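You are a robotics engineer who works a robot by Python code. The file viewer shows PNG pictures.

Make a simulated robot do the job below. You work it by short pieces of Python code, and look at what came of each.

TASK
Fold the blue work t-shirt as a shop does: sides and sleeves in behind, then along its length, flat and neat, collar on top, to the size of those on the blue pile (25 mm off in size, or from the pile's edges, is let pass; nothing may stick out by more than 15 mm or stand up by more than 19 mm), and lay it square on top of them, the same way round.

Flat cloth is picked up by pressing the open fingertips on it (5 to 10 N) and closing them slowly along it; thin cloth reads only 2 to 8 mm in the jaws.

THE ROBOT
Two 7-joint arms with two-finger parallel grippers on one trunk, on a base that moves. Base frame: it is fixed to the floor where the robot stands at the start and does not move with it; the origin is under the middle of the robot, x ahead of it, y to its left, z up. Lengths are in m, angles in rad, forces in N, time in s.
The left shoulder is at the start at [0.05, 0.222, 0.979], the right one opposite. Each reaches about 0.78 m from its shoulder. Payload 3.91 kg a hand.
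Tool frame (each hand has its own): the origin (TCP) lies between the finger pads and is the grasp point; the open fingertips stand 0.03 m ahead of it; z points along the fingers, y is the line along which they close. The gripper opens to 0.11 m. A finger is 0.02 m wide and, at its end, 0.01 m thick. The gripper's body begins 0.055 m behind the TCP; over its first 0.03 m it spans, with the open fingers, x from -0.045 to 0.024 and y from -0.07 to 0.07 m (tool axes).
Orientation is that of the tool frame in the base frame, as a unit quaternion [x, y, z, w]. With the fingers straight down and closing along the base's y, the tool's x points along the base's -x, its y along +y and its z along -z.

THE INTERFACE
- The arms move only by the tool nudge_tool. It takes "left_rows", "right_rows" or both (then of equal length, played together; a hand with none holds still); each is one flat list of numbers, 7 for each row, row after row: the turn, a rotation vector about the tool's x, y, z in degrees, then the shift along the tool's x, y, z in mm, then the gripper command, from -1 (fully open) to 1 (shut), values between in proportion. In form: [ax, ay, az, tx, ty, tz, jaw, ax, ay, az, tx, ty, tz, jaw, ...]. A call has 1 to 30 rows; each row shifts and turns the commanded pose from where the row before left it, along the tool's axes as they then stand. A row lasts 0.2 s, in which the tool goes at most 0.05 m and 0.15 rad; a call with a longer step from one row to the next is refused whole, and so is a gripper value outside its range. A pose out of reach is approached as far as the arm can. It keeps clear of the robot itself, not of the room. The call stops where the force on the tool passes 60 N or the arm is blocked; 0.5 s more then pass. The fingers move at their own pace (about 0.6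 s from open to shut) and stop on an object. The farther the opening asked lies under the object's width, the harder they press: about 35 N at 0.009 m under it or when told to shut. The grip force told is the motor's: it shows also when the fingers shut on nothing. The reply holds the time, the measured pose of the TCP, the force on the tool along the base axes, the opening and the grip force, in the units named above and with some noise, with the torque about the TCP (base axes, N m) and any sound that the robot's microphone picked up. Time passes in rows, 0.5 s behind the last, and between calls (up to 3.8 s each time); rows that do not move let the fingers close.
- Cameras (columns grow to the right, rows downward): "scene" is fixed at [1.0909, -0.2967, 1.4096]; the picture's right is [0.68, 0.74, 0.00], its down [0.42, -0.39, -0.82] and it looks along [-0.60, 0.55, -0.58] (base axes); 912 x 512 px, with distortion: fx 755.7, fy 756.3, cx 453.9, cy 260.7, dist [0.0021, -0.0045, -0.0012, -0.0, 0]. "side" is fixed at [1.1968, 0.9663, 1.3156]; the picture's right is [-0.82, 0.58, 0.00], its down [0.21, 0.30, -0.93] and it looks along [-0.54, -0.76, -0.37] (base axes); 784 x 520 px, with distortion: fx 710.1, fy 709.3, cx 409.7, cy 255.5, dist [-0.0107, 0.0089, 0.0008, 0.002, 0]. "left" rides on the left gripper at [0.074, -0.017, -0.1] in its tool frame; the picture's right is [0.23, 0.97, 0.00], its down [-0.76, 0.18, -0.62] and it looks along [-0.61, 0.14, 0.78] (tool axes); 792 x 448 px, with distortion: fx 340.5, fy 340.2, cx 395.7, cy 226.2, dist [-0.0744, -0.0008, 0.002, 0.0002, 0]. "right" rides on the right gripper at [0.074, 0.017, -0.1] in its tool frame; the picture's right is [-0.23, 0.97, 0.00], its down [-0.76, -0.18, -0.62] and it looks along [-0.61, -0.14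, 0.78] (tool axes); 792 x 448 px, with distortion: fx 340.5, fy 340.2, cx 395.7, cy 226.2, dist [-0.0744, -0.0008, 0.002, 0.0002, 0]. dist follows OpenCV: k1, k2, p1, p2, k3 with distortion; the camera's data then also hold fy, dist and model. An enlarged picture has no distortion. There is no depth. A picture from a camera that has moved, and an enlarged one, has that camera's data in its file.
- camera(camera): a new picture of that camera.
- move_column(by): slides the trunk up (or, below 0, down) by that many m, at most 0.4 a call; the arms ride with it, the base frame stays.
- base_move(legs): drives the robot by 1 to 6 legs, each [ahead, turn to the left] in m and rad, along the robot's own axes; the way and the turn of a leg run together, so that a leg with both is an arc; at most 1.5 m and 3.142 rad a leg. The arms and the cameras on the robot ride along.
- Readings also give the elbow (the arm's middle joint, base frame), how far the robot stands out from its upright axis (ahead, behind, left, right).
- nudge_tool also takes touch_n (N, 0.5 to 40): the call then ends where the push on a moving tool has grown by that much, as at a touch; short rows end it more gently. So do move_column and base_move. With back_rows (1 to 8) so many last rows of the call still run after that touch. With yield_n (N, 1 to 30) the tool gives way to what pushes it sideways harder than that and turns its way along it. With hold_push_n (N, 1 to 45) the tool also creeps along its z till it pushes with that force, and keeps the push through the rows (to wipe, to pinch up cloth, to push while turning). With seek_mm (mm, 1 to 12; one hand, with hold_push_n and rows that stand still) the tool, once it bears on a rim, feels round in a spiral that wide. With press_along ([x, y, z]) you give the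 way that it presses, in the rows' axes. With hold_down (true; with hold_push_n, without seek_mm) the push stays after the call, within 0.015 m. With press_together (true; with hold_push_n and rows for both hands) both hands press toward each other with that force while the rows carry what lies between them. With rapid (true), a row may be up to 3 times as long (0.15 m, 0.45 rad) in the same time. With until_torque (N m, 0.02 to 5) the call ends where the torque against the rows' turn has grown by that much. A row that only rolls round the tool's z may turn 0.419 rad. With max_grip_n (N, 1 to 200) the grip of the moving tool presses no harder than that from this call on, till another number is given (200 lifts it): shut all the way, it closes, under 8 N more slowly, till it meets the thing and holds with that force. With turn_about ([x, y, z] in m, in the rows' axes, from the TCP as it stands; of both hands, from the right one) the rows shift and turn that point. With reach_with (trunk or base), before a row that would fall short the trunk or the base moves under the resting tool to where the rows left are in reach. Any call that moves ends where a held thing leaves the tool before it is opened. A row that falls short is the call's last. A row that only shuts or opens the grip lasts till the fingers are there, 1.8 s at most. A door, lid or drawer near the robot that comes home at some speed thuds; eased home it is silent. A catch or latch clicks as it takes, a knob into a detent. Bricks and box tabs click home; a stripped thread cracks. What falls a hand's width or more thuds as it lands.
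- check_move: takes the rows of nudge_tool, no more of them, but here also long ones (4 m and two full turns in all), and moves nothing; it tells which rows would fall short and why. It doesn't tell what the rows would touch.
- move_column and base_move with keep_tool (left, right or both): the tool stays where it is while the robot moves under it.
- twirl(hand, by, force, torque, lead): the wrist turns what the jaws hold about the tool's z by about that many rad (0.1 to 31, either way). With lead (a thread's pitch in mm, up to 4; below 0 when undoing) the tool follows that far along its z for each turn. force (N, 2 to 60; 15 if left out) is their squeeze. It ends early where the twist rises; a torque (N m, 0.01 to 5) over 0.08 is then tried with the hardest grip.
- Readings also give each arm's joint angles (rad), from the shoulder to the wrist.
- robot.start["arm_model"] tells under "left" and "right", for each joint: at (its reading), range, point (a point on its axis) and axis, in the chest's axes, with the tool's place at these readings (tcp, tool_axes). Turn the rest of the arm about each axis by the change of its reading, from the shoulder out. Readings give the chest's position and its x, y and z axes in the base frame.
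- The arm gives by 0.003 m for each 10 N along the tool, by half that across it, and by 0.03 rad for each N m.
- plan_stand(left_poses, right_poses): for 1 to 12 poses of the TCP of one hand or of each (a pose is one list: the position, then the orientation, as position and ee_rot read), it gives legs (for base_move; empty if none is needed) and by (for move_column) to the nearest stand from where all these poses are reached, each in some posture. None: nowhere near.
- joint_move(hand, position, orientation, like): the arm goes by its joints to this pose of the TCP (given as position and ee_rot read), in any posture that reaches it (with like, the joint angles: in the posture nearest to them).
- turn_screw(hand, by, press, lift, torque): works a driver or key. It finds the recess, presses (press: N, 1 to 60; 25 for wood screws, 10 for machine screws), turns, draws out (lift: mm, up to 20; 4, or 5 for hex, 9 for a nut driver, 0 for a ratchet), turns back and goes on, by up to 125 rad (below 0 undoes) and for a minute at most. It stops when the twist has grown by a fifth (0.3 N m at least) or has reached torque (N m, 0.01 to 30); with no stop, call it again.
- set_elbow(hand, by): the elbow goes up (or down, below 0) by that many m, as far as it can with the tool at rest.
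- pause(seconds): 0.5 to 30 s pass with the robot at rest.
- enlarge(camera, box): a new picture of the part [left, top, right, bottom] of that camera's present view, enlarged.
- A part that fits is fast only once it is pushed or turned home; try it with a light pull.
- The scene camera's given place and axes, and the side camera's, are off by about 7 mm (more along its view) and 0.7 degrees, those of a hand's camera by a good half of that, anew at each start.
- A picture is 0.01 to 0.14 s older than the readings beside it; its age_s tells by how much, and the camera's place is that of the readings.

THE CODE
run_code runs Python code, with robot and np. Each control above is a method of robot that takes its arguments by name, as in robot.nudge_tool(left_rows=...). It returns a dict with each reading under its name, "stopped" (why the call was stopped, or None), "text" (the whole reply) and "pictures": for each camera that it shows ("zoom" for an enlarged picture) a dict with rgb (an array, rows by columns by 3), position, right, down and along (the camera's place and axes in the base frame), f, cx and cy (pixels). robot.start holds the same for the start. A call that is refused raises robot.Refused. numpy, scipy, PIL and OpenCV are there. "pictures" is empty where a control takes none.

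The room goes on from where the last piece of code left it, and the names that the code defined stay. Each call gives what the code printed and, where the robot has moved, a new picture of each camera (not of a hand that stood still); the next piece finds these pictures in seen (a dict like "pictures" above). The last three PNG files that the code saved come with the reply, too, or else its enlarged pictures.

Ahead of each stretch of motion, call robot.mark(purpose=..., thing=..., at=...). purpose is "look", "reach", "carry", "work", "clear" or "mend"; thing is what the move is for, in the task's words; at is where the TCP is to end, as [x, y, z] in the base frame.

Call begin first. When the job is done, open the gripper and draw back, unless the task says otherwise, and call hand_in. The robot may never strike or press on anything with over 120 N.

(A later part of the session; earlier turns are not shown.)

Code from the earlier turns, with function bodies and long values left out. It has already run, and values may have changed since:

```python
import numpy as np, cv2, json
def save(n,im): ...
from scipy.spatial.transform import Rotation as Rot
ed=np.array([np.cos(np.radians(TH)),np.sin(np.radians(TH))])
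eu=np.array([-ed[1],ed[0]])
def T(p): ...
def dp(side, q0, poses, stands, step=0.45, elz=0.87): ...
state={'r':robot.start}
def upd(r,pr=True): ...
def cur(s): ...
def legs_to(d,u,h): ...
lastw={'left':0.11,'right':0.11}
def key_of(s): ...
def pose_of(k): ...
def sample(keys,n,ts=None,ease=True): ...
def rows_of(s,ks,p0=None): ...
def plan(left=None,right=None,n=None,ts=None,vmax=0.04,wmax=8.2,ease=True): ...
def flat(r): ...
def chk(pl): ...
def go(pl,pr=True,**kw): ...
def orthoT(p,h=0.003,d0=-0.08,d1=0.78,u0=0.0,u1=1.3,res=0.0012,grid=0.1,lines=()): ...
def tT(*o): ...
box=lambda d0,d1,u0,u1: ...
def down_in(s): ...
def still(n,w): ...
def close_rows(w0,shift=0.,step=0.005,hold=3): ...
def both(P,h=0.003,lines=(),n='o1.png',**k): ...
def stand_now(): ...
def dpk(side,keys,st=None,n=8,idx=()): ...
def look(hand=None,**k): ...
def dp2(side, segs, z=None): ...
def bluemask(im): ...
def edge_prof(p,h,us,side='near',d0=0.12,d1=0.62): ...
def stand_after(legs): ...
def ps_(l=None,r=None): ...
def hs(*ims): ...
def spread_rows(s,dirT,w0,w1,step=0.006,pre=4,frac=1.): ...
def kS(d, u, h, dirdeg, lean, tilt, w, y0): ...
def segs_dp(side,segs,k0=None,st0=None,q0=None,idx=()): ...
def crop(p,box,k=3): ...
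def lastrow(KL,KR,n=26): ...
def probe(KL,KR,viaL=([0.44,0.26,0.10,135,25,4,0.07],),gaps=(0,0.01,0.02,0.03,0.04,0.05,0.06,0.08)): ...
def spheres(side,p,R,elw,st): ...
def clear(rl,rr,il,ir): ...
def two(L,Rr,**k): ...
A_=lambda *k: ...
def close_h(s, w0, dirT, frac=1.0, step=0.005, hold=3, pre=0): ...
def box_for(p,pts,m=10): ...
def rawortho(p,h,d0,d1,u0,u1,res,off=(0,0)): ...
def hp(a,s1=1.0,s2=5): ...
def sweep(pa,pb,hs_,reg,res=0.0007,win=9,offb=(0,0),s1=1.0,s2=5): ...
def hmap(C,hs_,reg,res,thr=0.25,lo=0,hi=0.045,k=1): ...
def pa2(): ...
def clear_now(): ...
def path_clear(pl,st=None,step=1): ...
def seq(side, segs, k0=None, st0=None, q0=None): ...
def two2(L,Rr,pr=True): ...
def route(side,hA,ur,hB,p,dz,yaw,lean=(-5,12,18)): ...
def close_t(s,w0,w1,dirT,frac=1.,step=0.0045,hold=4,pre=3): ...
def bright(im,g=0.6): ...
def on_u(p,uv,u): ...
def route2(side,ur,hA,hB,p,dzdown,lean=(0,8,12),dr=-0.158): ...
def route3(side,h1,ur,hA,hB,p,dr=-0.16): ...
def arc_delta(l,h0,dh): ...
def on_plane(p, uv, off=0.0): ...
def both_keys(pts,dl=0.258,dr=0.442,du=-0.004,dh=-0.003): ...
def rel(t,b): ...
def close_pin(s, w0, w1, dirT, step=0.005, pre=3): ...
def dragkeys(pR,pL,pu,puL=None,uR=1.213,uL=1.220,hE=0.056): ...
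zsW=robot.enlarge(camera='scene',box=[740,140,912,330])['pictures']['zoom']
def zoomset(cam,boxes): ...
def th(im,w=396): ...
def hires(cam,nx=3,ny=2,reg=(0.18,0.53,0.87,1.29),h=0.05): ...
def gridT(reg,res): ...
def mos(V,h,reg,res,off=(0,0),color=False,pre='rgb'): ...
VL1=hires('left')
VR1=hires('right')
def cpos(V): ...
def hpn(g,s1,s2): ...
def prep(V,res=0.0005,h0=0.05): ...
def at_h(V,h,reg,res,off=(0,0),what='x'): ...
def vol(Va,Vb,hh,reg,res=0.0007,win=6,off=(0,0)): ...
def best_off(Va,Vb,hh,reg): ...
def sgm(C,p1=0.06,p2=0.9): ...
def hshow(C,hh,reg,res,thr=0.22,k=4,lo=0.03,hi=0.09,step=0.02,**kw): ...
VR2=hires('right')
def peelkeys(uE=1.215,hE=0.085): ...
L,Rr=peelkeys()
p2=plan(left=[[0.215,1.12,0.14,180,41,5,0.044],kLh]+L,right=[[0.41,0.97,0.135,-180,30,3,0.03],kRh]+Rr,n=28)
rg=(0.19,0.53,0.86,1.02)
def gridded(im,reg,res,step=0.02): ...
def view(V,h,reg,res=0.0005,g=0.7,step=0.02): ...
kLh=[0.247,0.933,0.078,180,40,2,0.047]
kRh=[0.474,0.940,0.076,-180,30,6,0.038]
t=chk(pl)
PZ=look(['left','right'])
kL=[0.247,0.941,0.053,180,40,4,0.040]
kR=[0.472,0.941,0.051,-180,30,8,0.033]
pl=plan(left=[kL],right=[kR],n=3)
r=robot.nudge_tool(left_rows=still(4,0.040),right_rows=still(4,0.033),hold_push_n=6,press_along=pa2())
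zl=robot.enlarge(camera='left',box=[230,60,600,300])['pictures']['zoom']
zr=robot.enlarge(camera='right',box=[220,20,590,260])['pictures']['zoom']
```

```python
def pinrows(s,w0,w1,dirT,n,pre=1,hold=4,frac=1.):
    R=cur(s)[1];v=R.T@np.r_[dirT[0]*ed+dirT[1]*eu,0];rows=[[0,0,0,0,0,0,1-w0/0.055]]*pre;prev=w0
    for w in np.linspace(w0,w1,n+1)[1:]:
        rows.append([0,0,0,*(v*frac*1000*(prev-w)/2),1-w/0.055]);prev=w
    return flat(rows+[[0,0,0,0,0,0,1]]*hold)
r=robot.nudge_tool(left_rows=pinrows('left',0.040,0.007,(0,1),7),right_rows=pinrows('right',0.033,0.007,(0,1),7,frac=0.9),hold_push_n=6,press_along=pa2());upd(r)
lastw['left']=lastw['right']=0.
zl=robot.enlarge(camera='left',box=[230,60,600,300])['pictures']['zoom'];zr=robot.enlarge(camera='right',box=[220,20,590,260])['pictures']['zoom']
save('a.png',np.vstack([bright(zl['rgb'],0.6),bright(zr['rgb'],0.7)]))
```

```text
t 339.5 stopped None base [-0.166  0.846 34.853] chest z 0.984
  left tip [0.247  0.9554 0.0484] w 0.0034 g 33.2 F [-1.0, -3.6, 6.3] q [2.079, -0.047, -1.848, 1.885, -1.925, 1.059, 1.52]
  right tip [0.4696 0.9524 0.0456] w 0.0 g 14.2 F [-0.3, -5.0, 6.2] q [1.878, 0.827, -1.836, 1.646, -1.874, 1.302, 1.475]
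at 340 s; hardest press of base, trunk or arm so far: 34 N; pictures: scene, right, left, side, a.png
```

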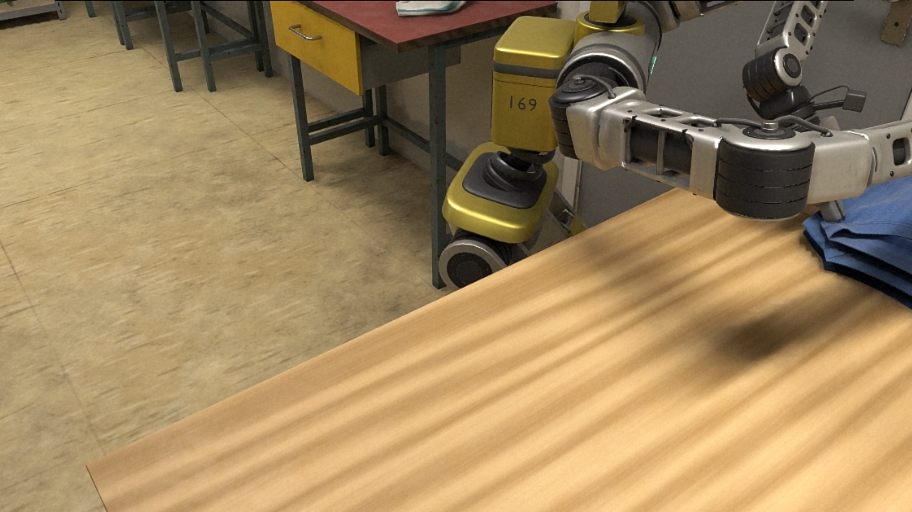

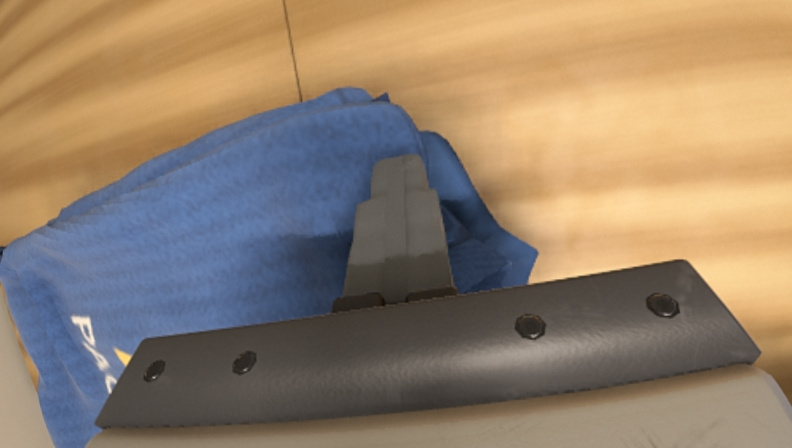

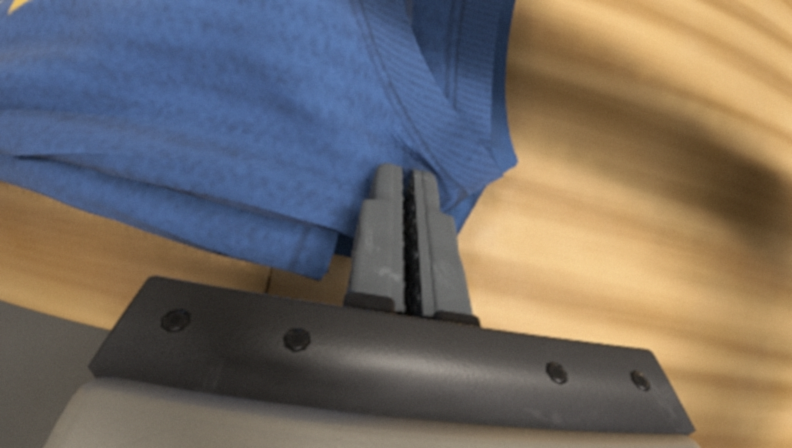

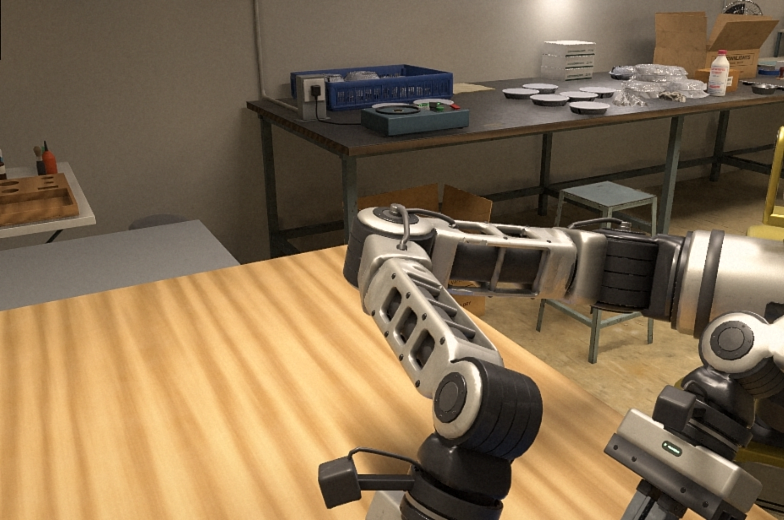

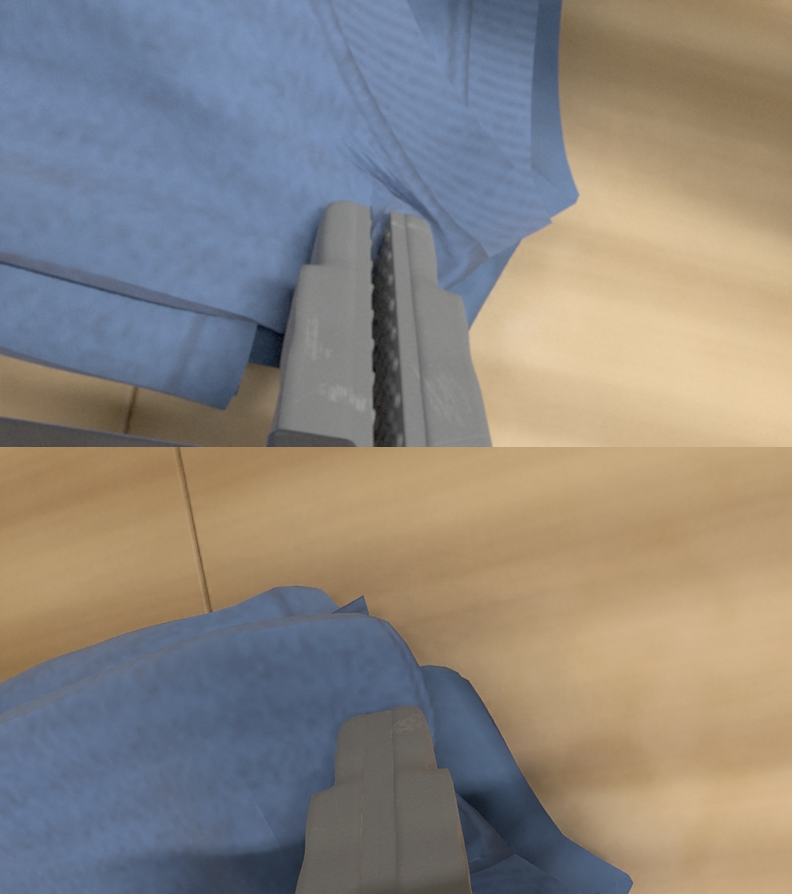

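```python
zs=robot.enlarge(camera='scene',box=[740,140,912,330])['pictures']['zoom']
zr=robot.enlarge(camera='right',box=[330,80,550,300])['pictures']['zoom']
zl=robot.enlarge(camera='left',box=[300,0,560,120])['pictures']['zoom']
save('a.png',np.vstack([bright(zs['rgb'],0.55),bright(zsW['rgb'],0.55)]));save('b.png',np.vstack([bright(zr['rgb'],0.6),bright(zl['rgb'],0.6)]))
```

```text
at 340 s; hardest press of base, trunk or arm so far: 34 N; pictures: a.png, b.png
```

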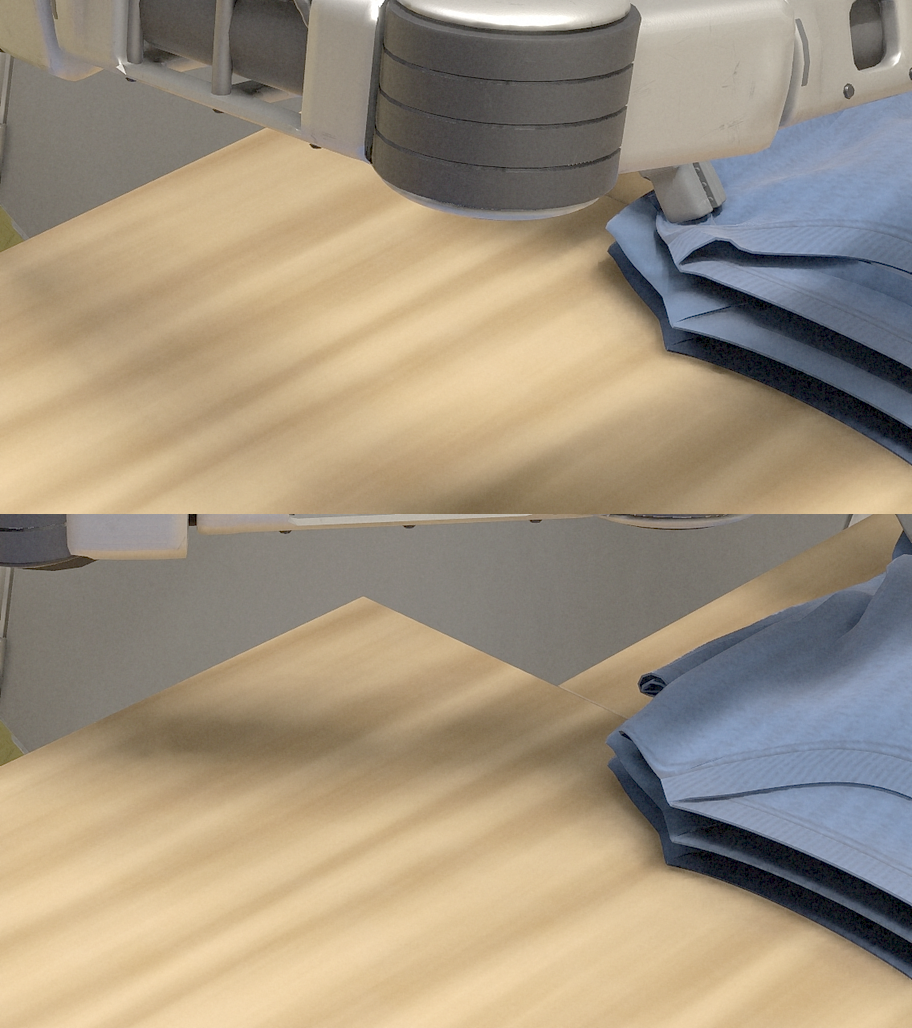

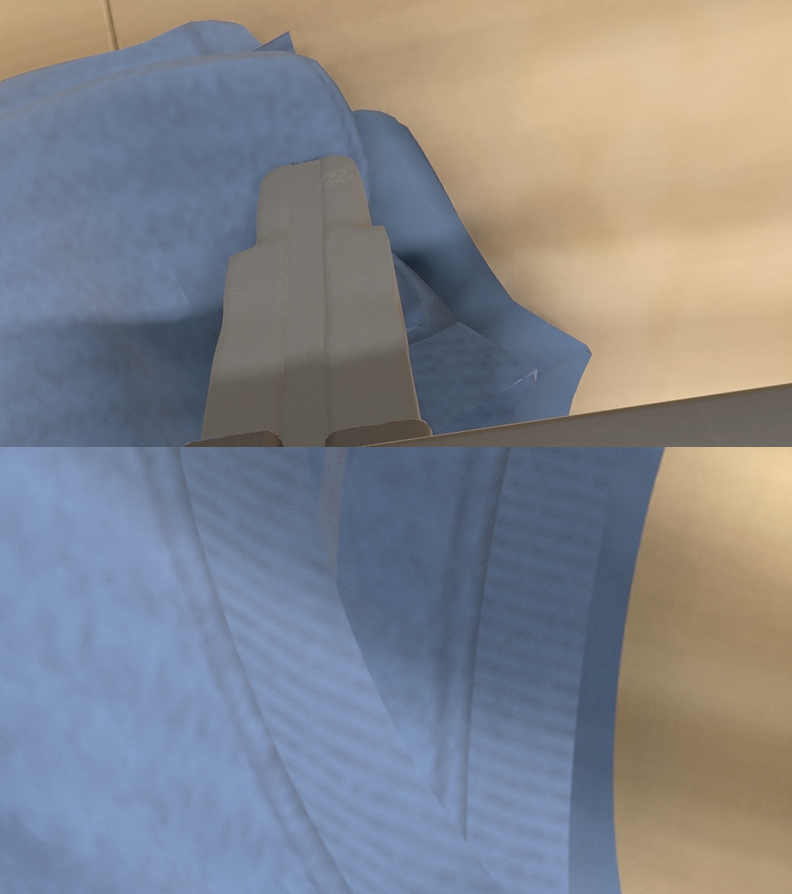

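```python
k0=key_of('right');print(k0.round(4))
k=[0.468,0.949,k0[2]+0.0005,-180,30,2.5,0.052]
pl=plan(right=[k],n=5,ease=False)
robot.mark(purpose='mend',thing='blue work t-shirt: pinch the far shoulder again',at=[float(v) for v in pose_of(k)[0]])
rows=flat(pl['rows']['right'])+still(2,0.052)
r=robot.nudge_tool(right_rows=rows,hold_push_n=6,press_along=down_in('right'));lastw['right']=0.052;upd(r)
print(key_of('right').round(4))
zr=robot.enlarge(camera='right',box=[220,20,590,260])['pictures']['zoom']
save('a.png',bright(zr['rgb'],0.6))
```

```text
[   0.4696    0.9524    0.0456 -180.1341   30.1659    8.1391    0.    ]
t 341.1 stopped None base [-0.166  0.846 34.853] chest z 0.9839
  left tip [0.247  0.9559 0.0483] w 0.0034 g 33.3 F [-1.5, -2.3, 6.0] q [2.08, -0.047, -1.848, 1.883, -1.922, 1.059, 1.518]
  right tip [0.4684 0.9505 0.0469] w 0.0515 g 0.1 F [0.2, -2.7, 7.2] q [1.89, 0.77, -1.852, 1.606, -1.864, 1.384, 1.468]
[   0.4684    0.9505    0.0469 -179.8853   30.2612    3.0984    0.052 ]
at 341 s; hardest press of base, trunk or arm so far: 34 N; pictures: scene, right, side, a.png
```

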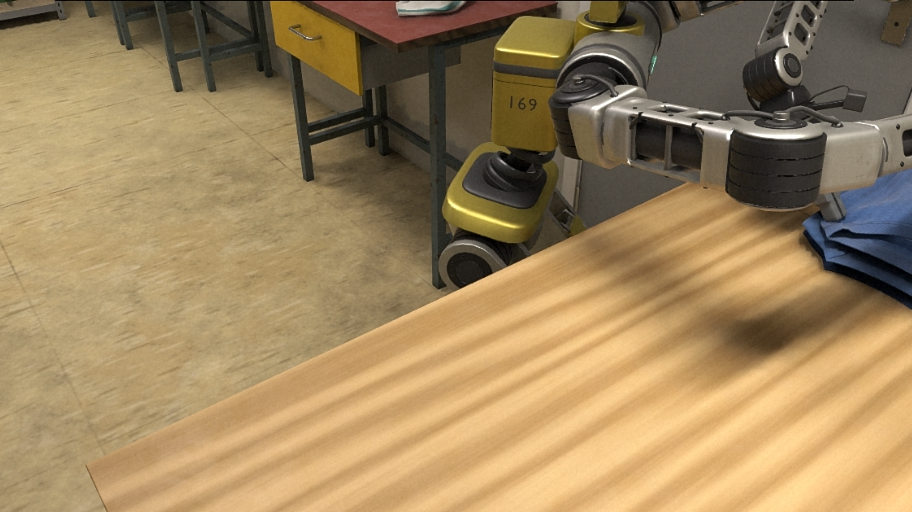

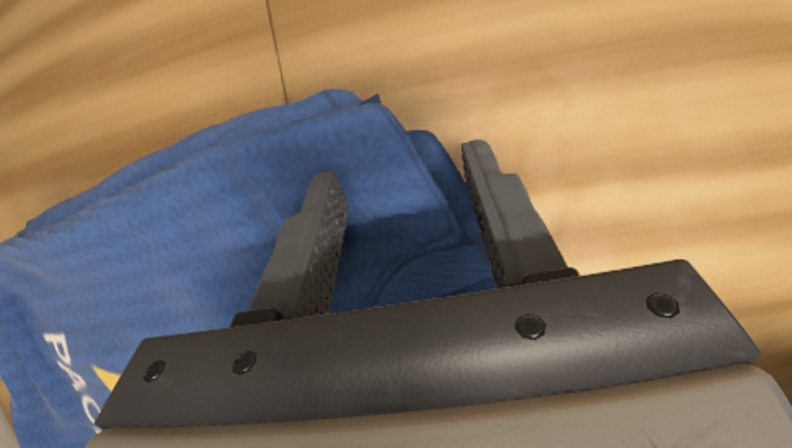

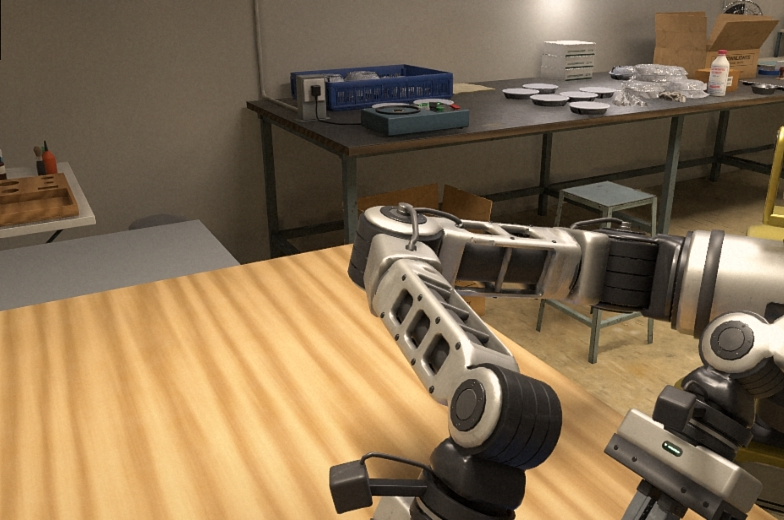

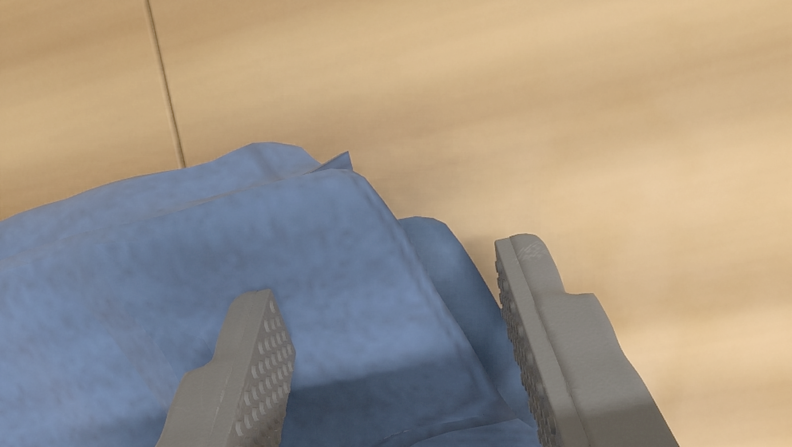

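```python
k0=key_of('right');ui=k0[1]+0.026;hi=k0[2]+0.031*np.sin(np.radians(k0[5]))
ks=[]
for w,pu in [(0.052,5.8),(0.045,6.2),(0.038,6.5),(0.031,6.5),(0.024,6.5),(0.017,6),(0.010,5.5),(0.005,5)]:
    ks.append([k0[0],ui-w/2,hi-(w/2+0.005)*np.sin(np.radians(pu)),-180,30,pu,w])
rows=flat(rows_of('right',ks))+[0,0,0,0,0,0,1]*3
r=robot.nudge_tool(right_rows=rows,hold_push_n=7,press_along=down_in('right'));lastw['right']=0.;upd(r)
print(key_of('right').round(4))
zr=robot.enlarge(camera='right',box=[220,20,590,260])['pictures']['zoom']
save('a.png',bright(zr['rgb'],0.6))
```

```text
t 348.3 stopped None base [-0.166  0.846 34.853] chest z 0.9839
  left tip [0.2468 0.9564 0.0484] w 0.0034 g 32.1 F [-1.8, 0.4, 6.2] q [2.08, -0.047, -1.848, 1.883, -1.922, 1.061, 1.518]
  right tip [0.4679 0.9726 0.0467] w 0.0034 g 4.6 F [-1.9, -5.5, 6.9] q [1.869, 0.716, -1.831, 1.55, -1.855, 1.368, 1.475]
[   0.4679    0.9726    0.0467 -180.0039   29.8602    4.4416    0.    ]
at 348 s; hardest press of base, trunk or arm so far: 34 N; pictures: scene, right, side, a.png
```

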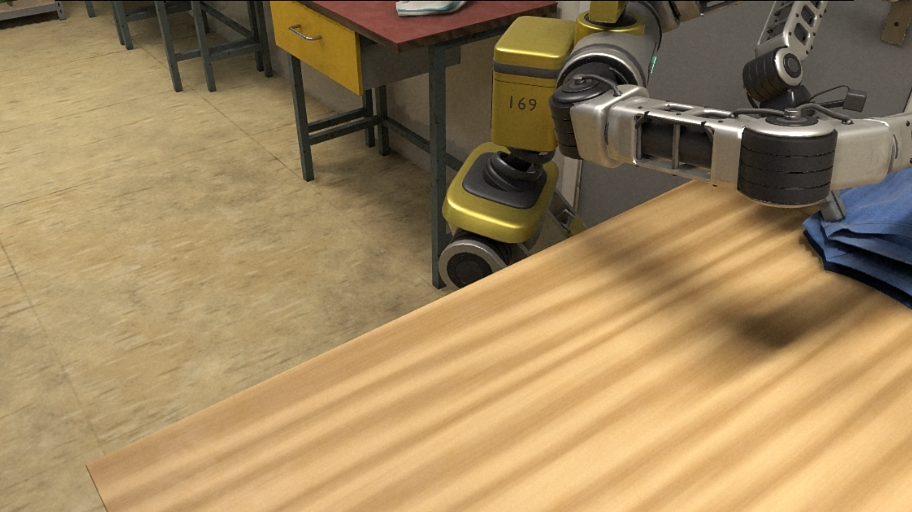

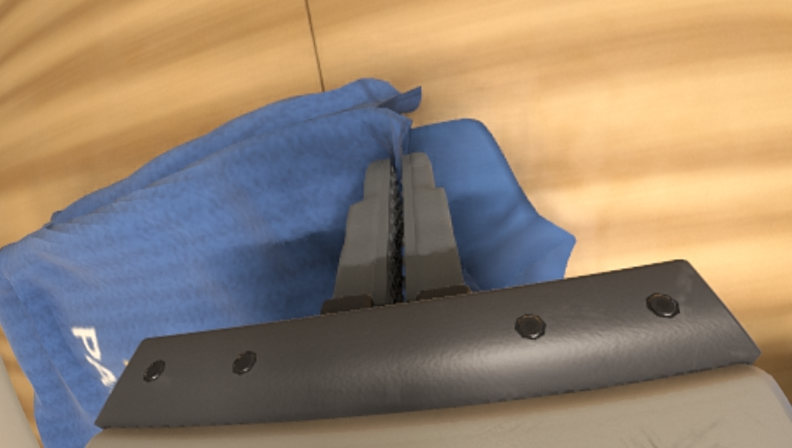

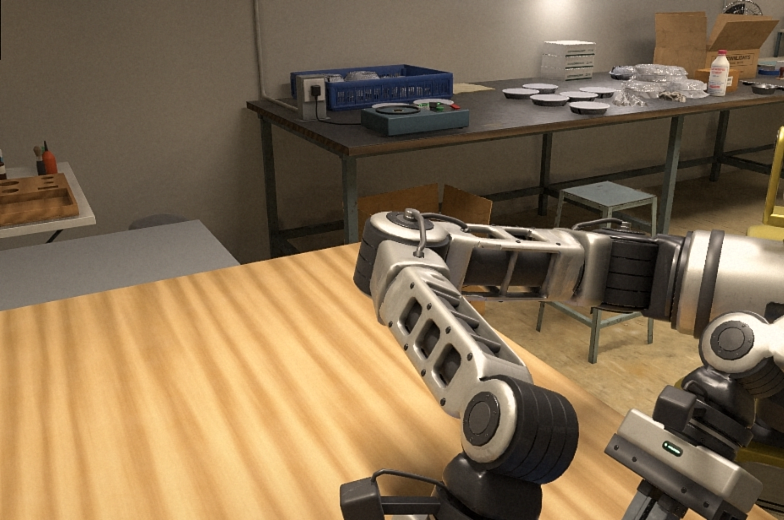

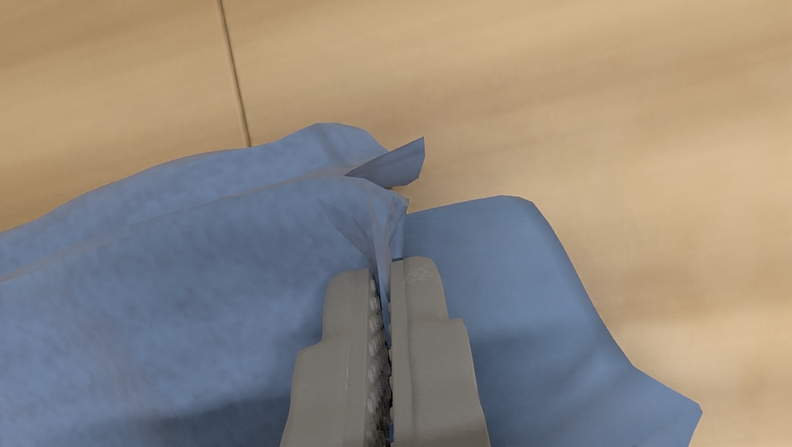

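```python
L=[[0.247,0.960,0.07,180,40,3,0],[0.246,0.985,0.115,180,41,3,0]]
Rr=[[0.468,0.975,0.07,-180,30,5,0],[0.469,0.993,0.115,-180,31,6,0]]
pl=plan(left=L,right=Rr,n=6)
print(path_clear(pl)[-1])
robot.mark(purpose='mend',thing='blue work t-shirt: peel the top back',at=[float(v) for v in pose_of(Rr[-1])[0]])
r=go(pl)
PA2=look(['left','right'])
zs=robot.enlarge(camera='scene',box=[740,120,912,320])['pictures']['zoom']
save('a.png',bright(zs['rgb'],0.55))
```

```text
(0.06, 'cam-wrist')
t 350.0 stopped None base [-0.166  0.846 34.853] chest z 0.9839
  left tip [0.2469 0.986  0.1121] w 0.0034 g 32.2 F [-1.0, 0.0, -0.1] q [2.154, 0.096, -1.751, 1.881, -1.766, 1.089, 1.337]
  right tip [0.4695 0.9943 0.1099] w 0.0025 g 34.9 F [0.7, -0.6, -1.9] q [1.946, 0.644, -1.761, 1.443, -1.785, 1.447, 1.398]
at 350 s; hardest press of base, trunk or arm so far: 34 N; pictures: scene, right, left, side, a.png
```

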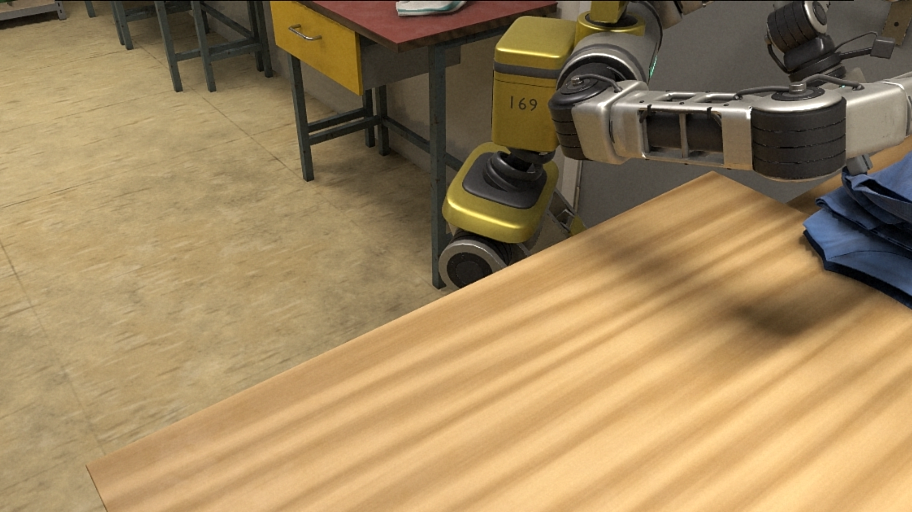

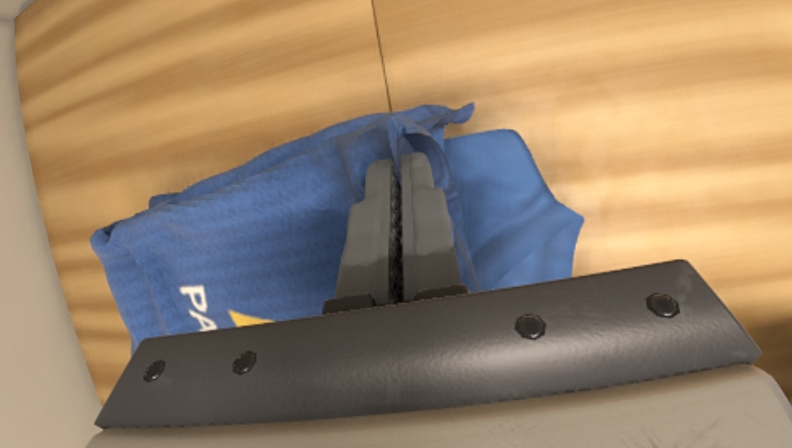

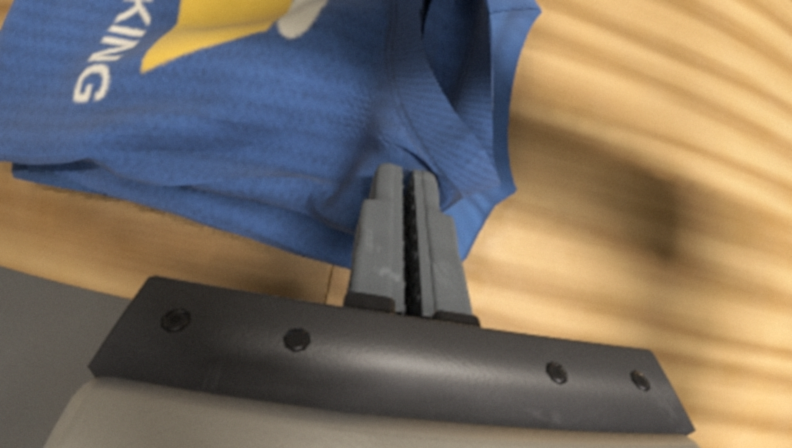

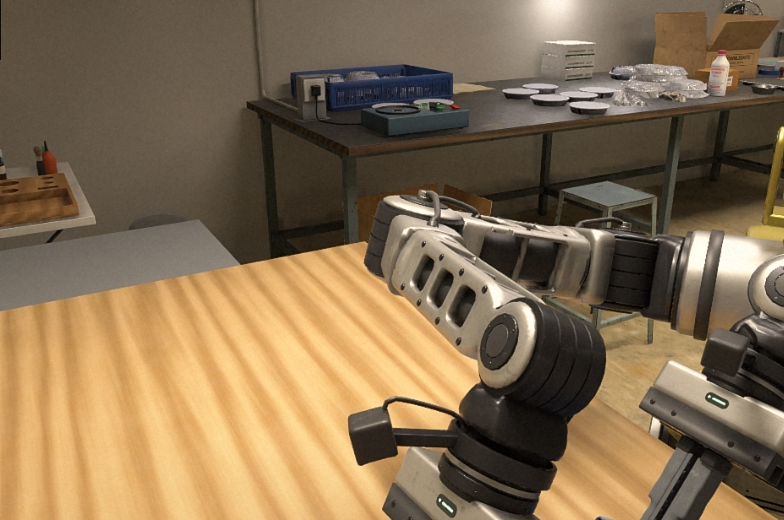

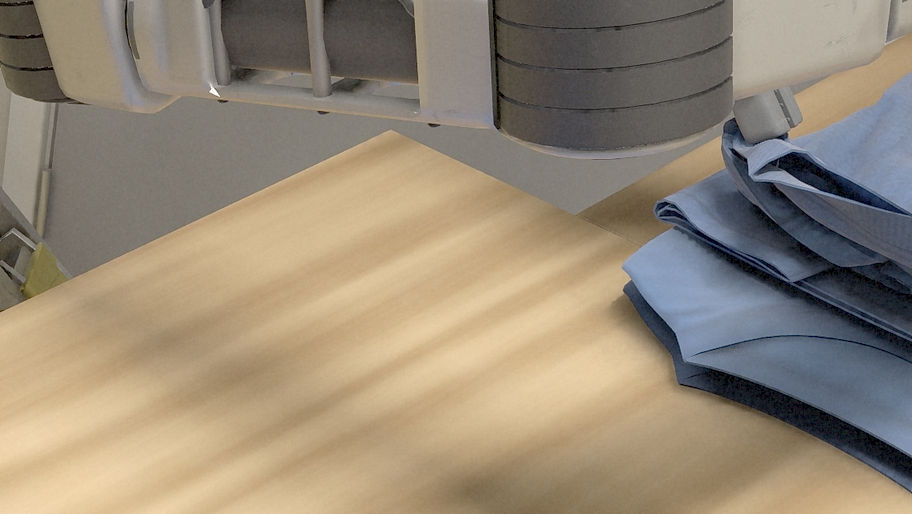

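```python
L=[[0.245,1.06,0.175,180,43,3,0],[0.245,1.16,0.205,180,45,4,0]]
Rr=[[0.470,1.065,0.175,-180,34,9,0],[0.470,1.16,0.205,-180,38,14,0]]
pl=plan(left=L,right=Rr,n=10)
print(path_clear(pl));t=chk(pl)
assert 'every row' in t
r=go(pl)
PB2=look(['left','right'])
zs=robot.enlarge(camera='scene',box=[760,90,912,320])['pictures']['zoom']
zl=robot.enlarge(camera='left',box=[380,0,760,300])['pictures']['zoom'];zr=robot.enlarge(camera='right',box=[330,40,720,300])['pictures']['zoom']
save('a.png',bright(zs['rgb'],0.55));save('b.png',np.vstack([bright(zl['rgb'],0.6),bright(zr['rgb'],0.7)]))
zsB2,zlB2,zrB2=zs,zl,zr
```

```text
('margins', 0.63, 0.45, 'D', np.float64(0.395), np.float64(0.567), [0.062, 0.062, 0.062, 0.062, 0.062, 0.061, 0.061, 0.06, 0.06, 0.06], (0.06, 'cam-wrist'))
check 10 every row is in reach
t 352.7 stopped None base [-0.166  0.846 34.853] chest z 0.9836
  left tip [0.2446 1.1603 0.2049] w 0.0034 g 31.6 F [-2.0, -0.5, 0.9] q [2.189, 0.564, -1.724, 1.81, -1.583, 1.045, 0.75]
  right tip [0.4706 1.1598 0.2046] w 0.0025 g 35.1 F [-0.4, -0.1, -1.7] q [1.96, 0.061, -1.677, 0.677, -1.803, 1.36, 1.232]
at 353 s; hardest press of base, trunk or arm so far: 34 N; pictures: scene, right, left, side, a.png, b.png
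```

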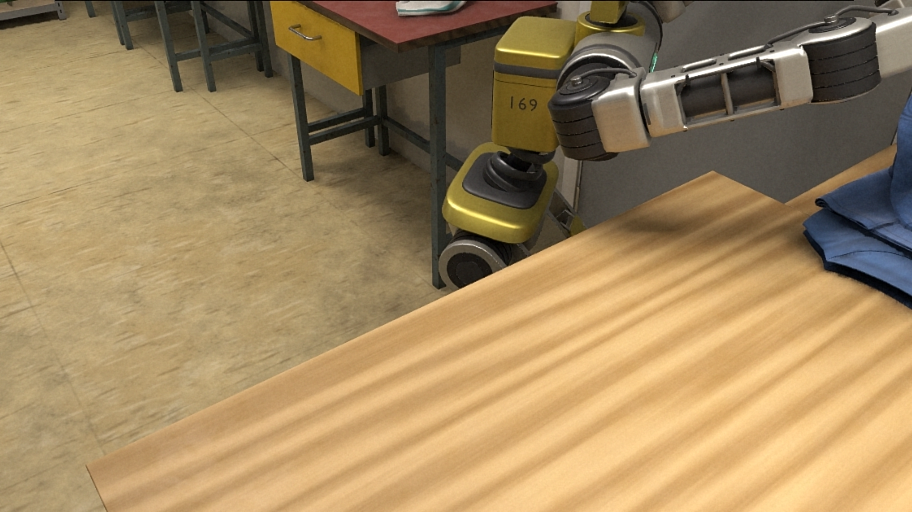

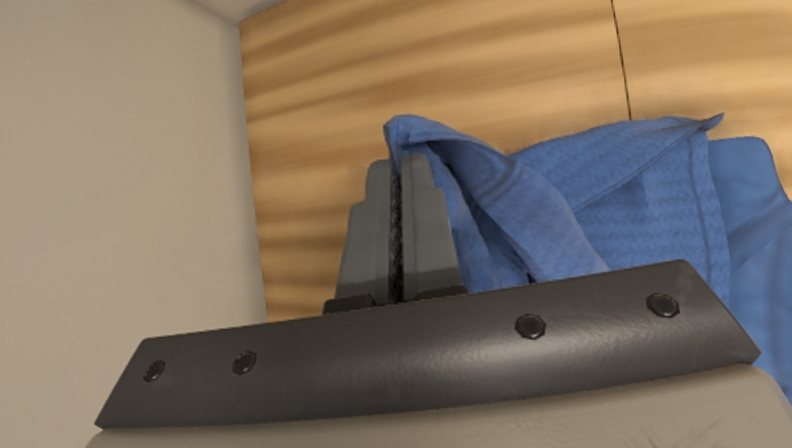

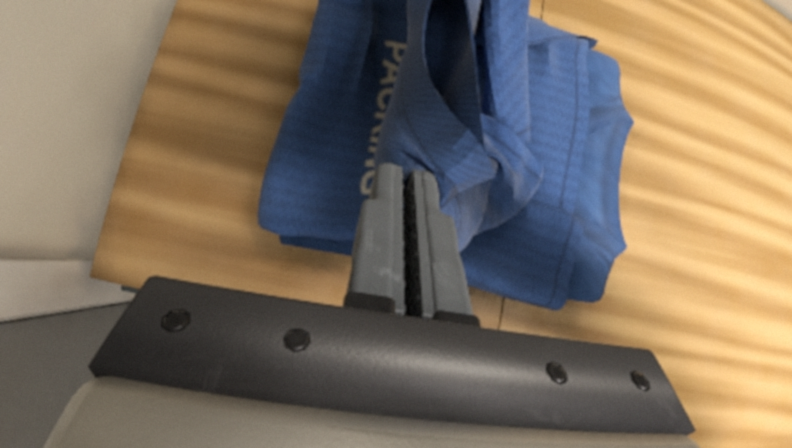

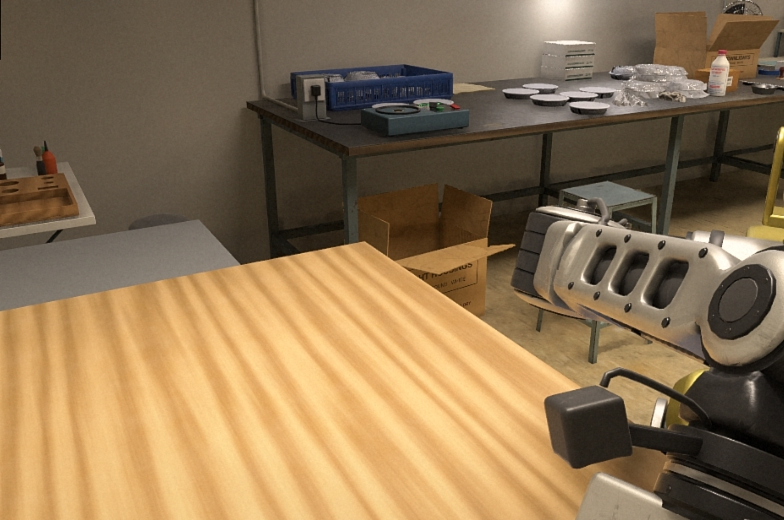

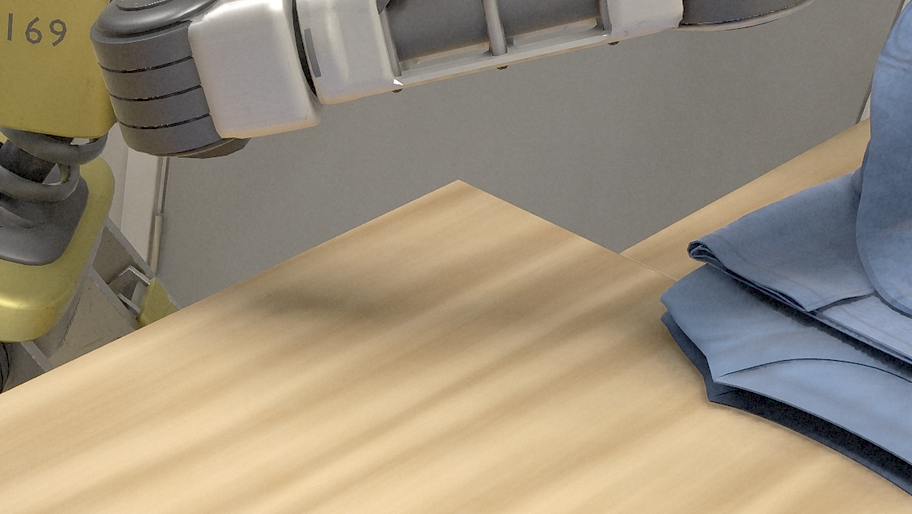

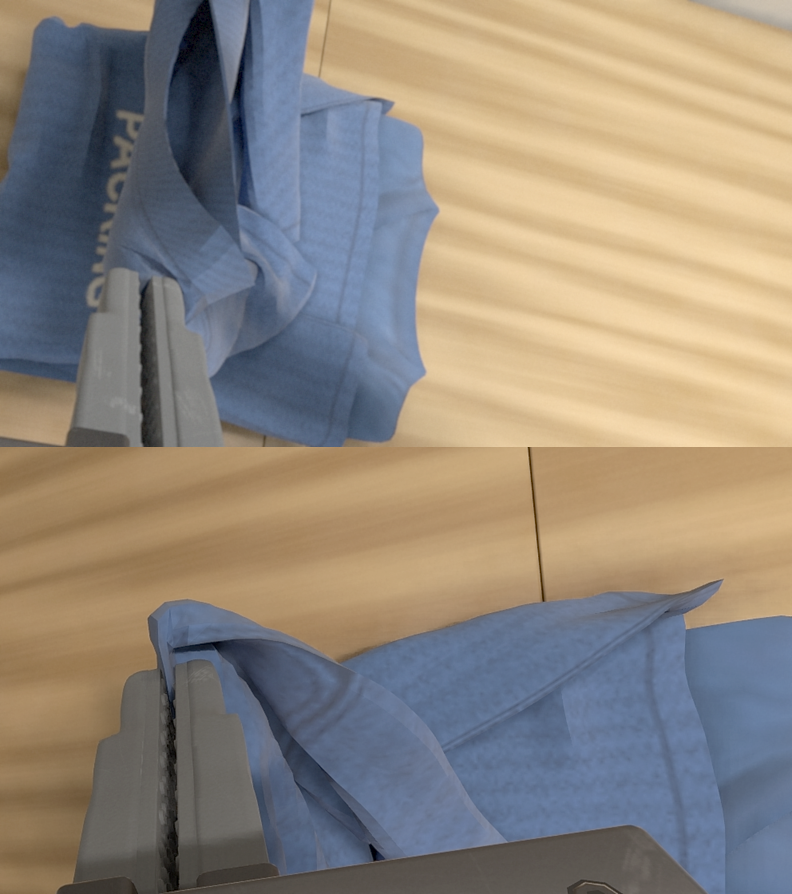

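```python
VL3=hires('left',reg=(0.18,0.54,0.88,1.29));VR3=hires('right',reg=(0.3,0.56,0.88,1.29))
rg=(0.17,0.55,0.87,1.31)
save('a.png',hs(view(VL3,0.045,rg,0.0005,0.6),view(VR3,0.045,rg,0.0005,0.7)))
S0=robot.start['pictures']
save('b.png',hs(orthoT(S0['scene'],0.003,-0.05,0.78,0.0,1.05,0.0011,0.1),orthoT(S0['side'],0.003,-0.05,0.78,0.0,1.05,0.0011,0.1)))
zs=robot.enlarge(camera='scene',box=[810,170,912,290])['pictures']['zoom'];save('c.png',bright(zs['rgb'],0.5))
```

```text
at 353 s; hardest press of base, trunk or arm so far: 34 N; pictures: a.png, b.png, c.png
```

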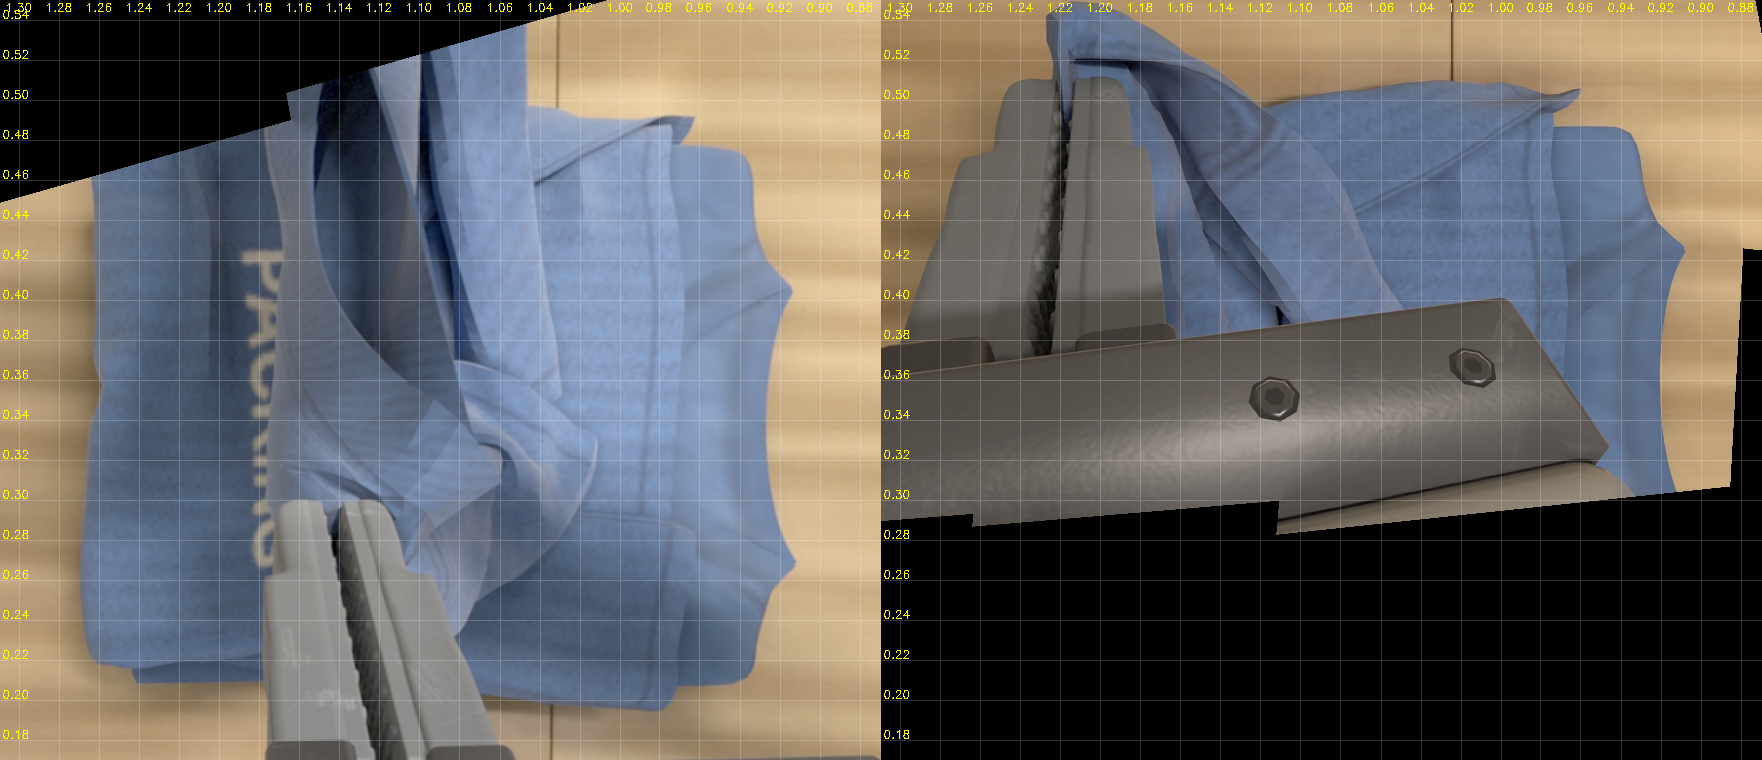

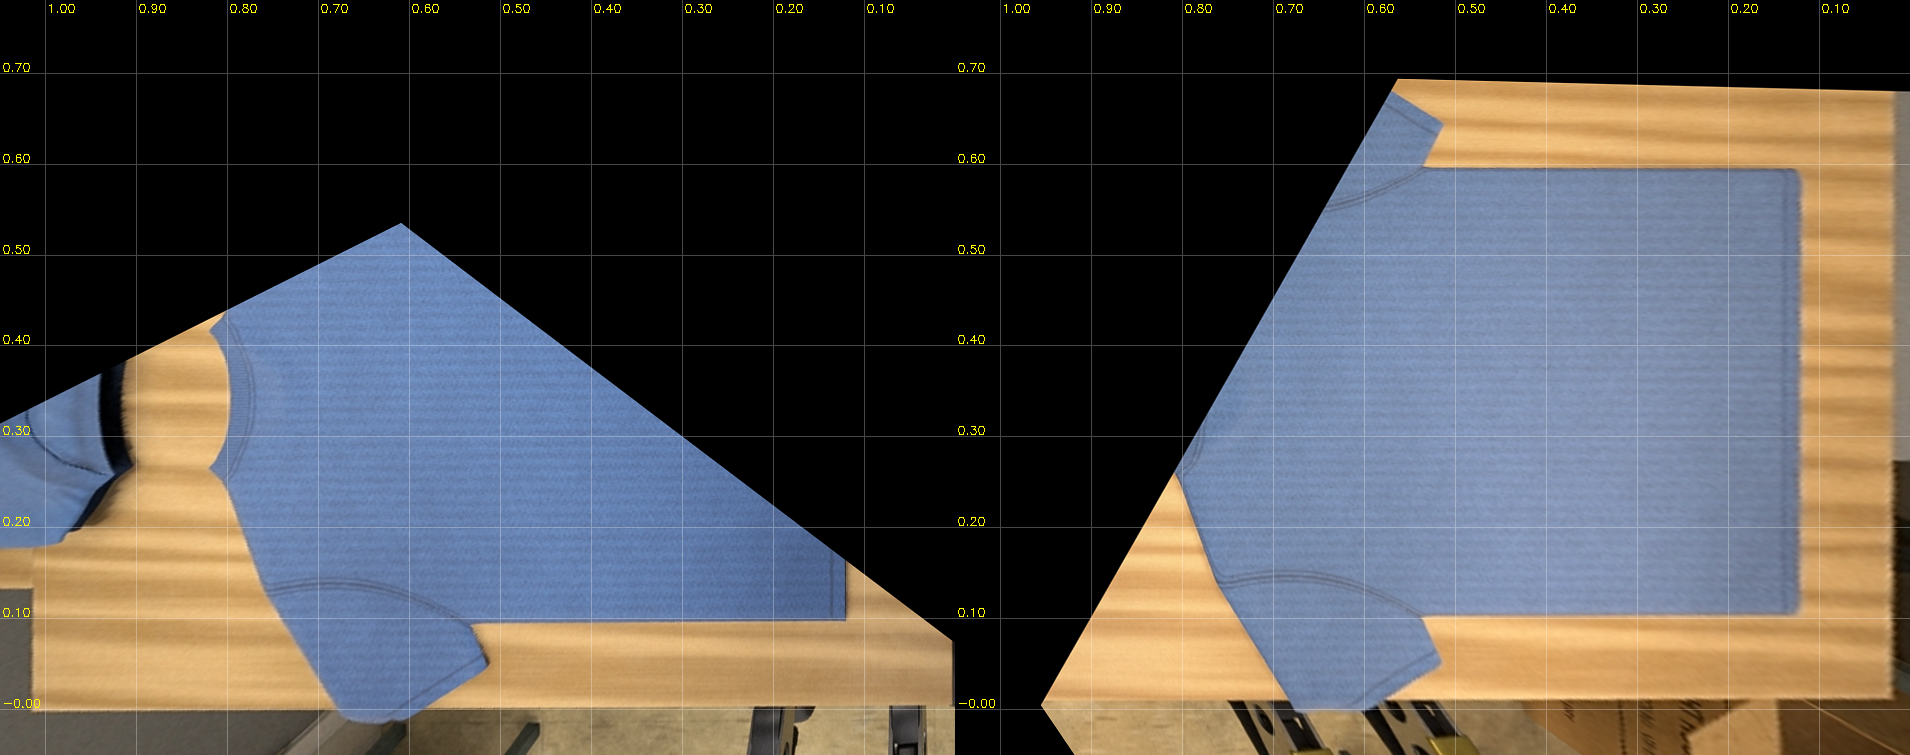

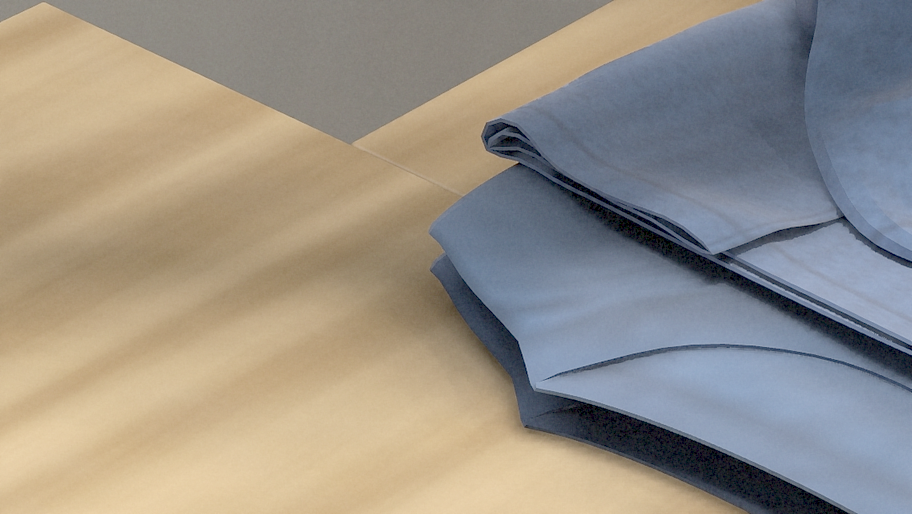

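```python
L=[[0.245,1.225,0.19,180,45,8,0],[0.245,1.268,0.145,180,45,12,0],[0.245,1.28,0.10,180,45,14,0]]
Rr=[[0.468,1.225,0.19,-180,41,23,0],[0.466,1.268,0.145,-180,42,30,0],[0.465,1.28,0.092,-180,42,32,0]]
pl=plan(left=L,right=Rr,n=11)
print(path_clear(pl));t=chk(pl)
o=dp('left',state['r']['left_joint angles'],[pose_of(k) for k in pl['keys']['left']],[stand_now()]*11)
st=stand_now();Rz=Rot.from_euler('z',st[2]).as_matrix();print(T(Rz@o['el'][-1]+np.array([st[0],st[1],st[3]])),T(np.array(state['r']['left_elbow'])))
def body_low(k):
    p,R=pose_of(k);c=[p+R@np.array([x,y,z]) for x in(-0.045,0.024) for y in(-0.07,0.07) for z in(-0.055,-0.085)];c=np.array([T(q) for q in c]);return c[c[:,2].argmin()].round(3)
print(body_low(Rr[-1]),body_low(L[-1]))
```

```text
('margins', 0.69, 0.22, 'D', np.float64(0.403), np.float64(0.583), [0.061, 0.06, 0.06, 0.061, 0.063, 0.065, 0.066, 0.067, 0.067, 0.068, 0.068], (0.06, 'cam-wrist'))
check 11 every row is in reach
[-0.1644049   1.34226425  0.17252714] [-0.15571919  1.29807272  0.332     ]
[0.391 1.188 0.081] [0.16  1.198 0.111]
at 353 s; hardest press of base, trunk or arm so far: 34 N; pictures: scene, side
```

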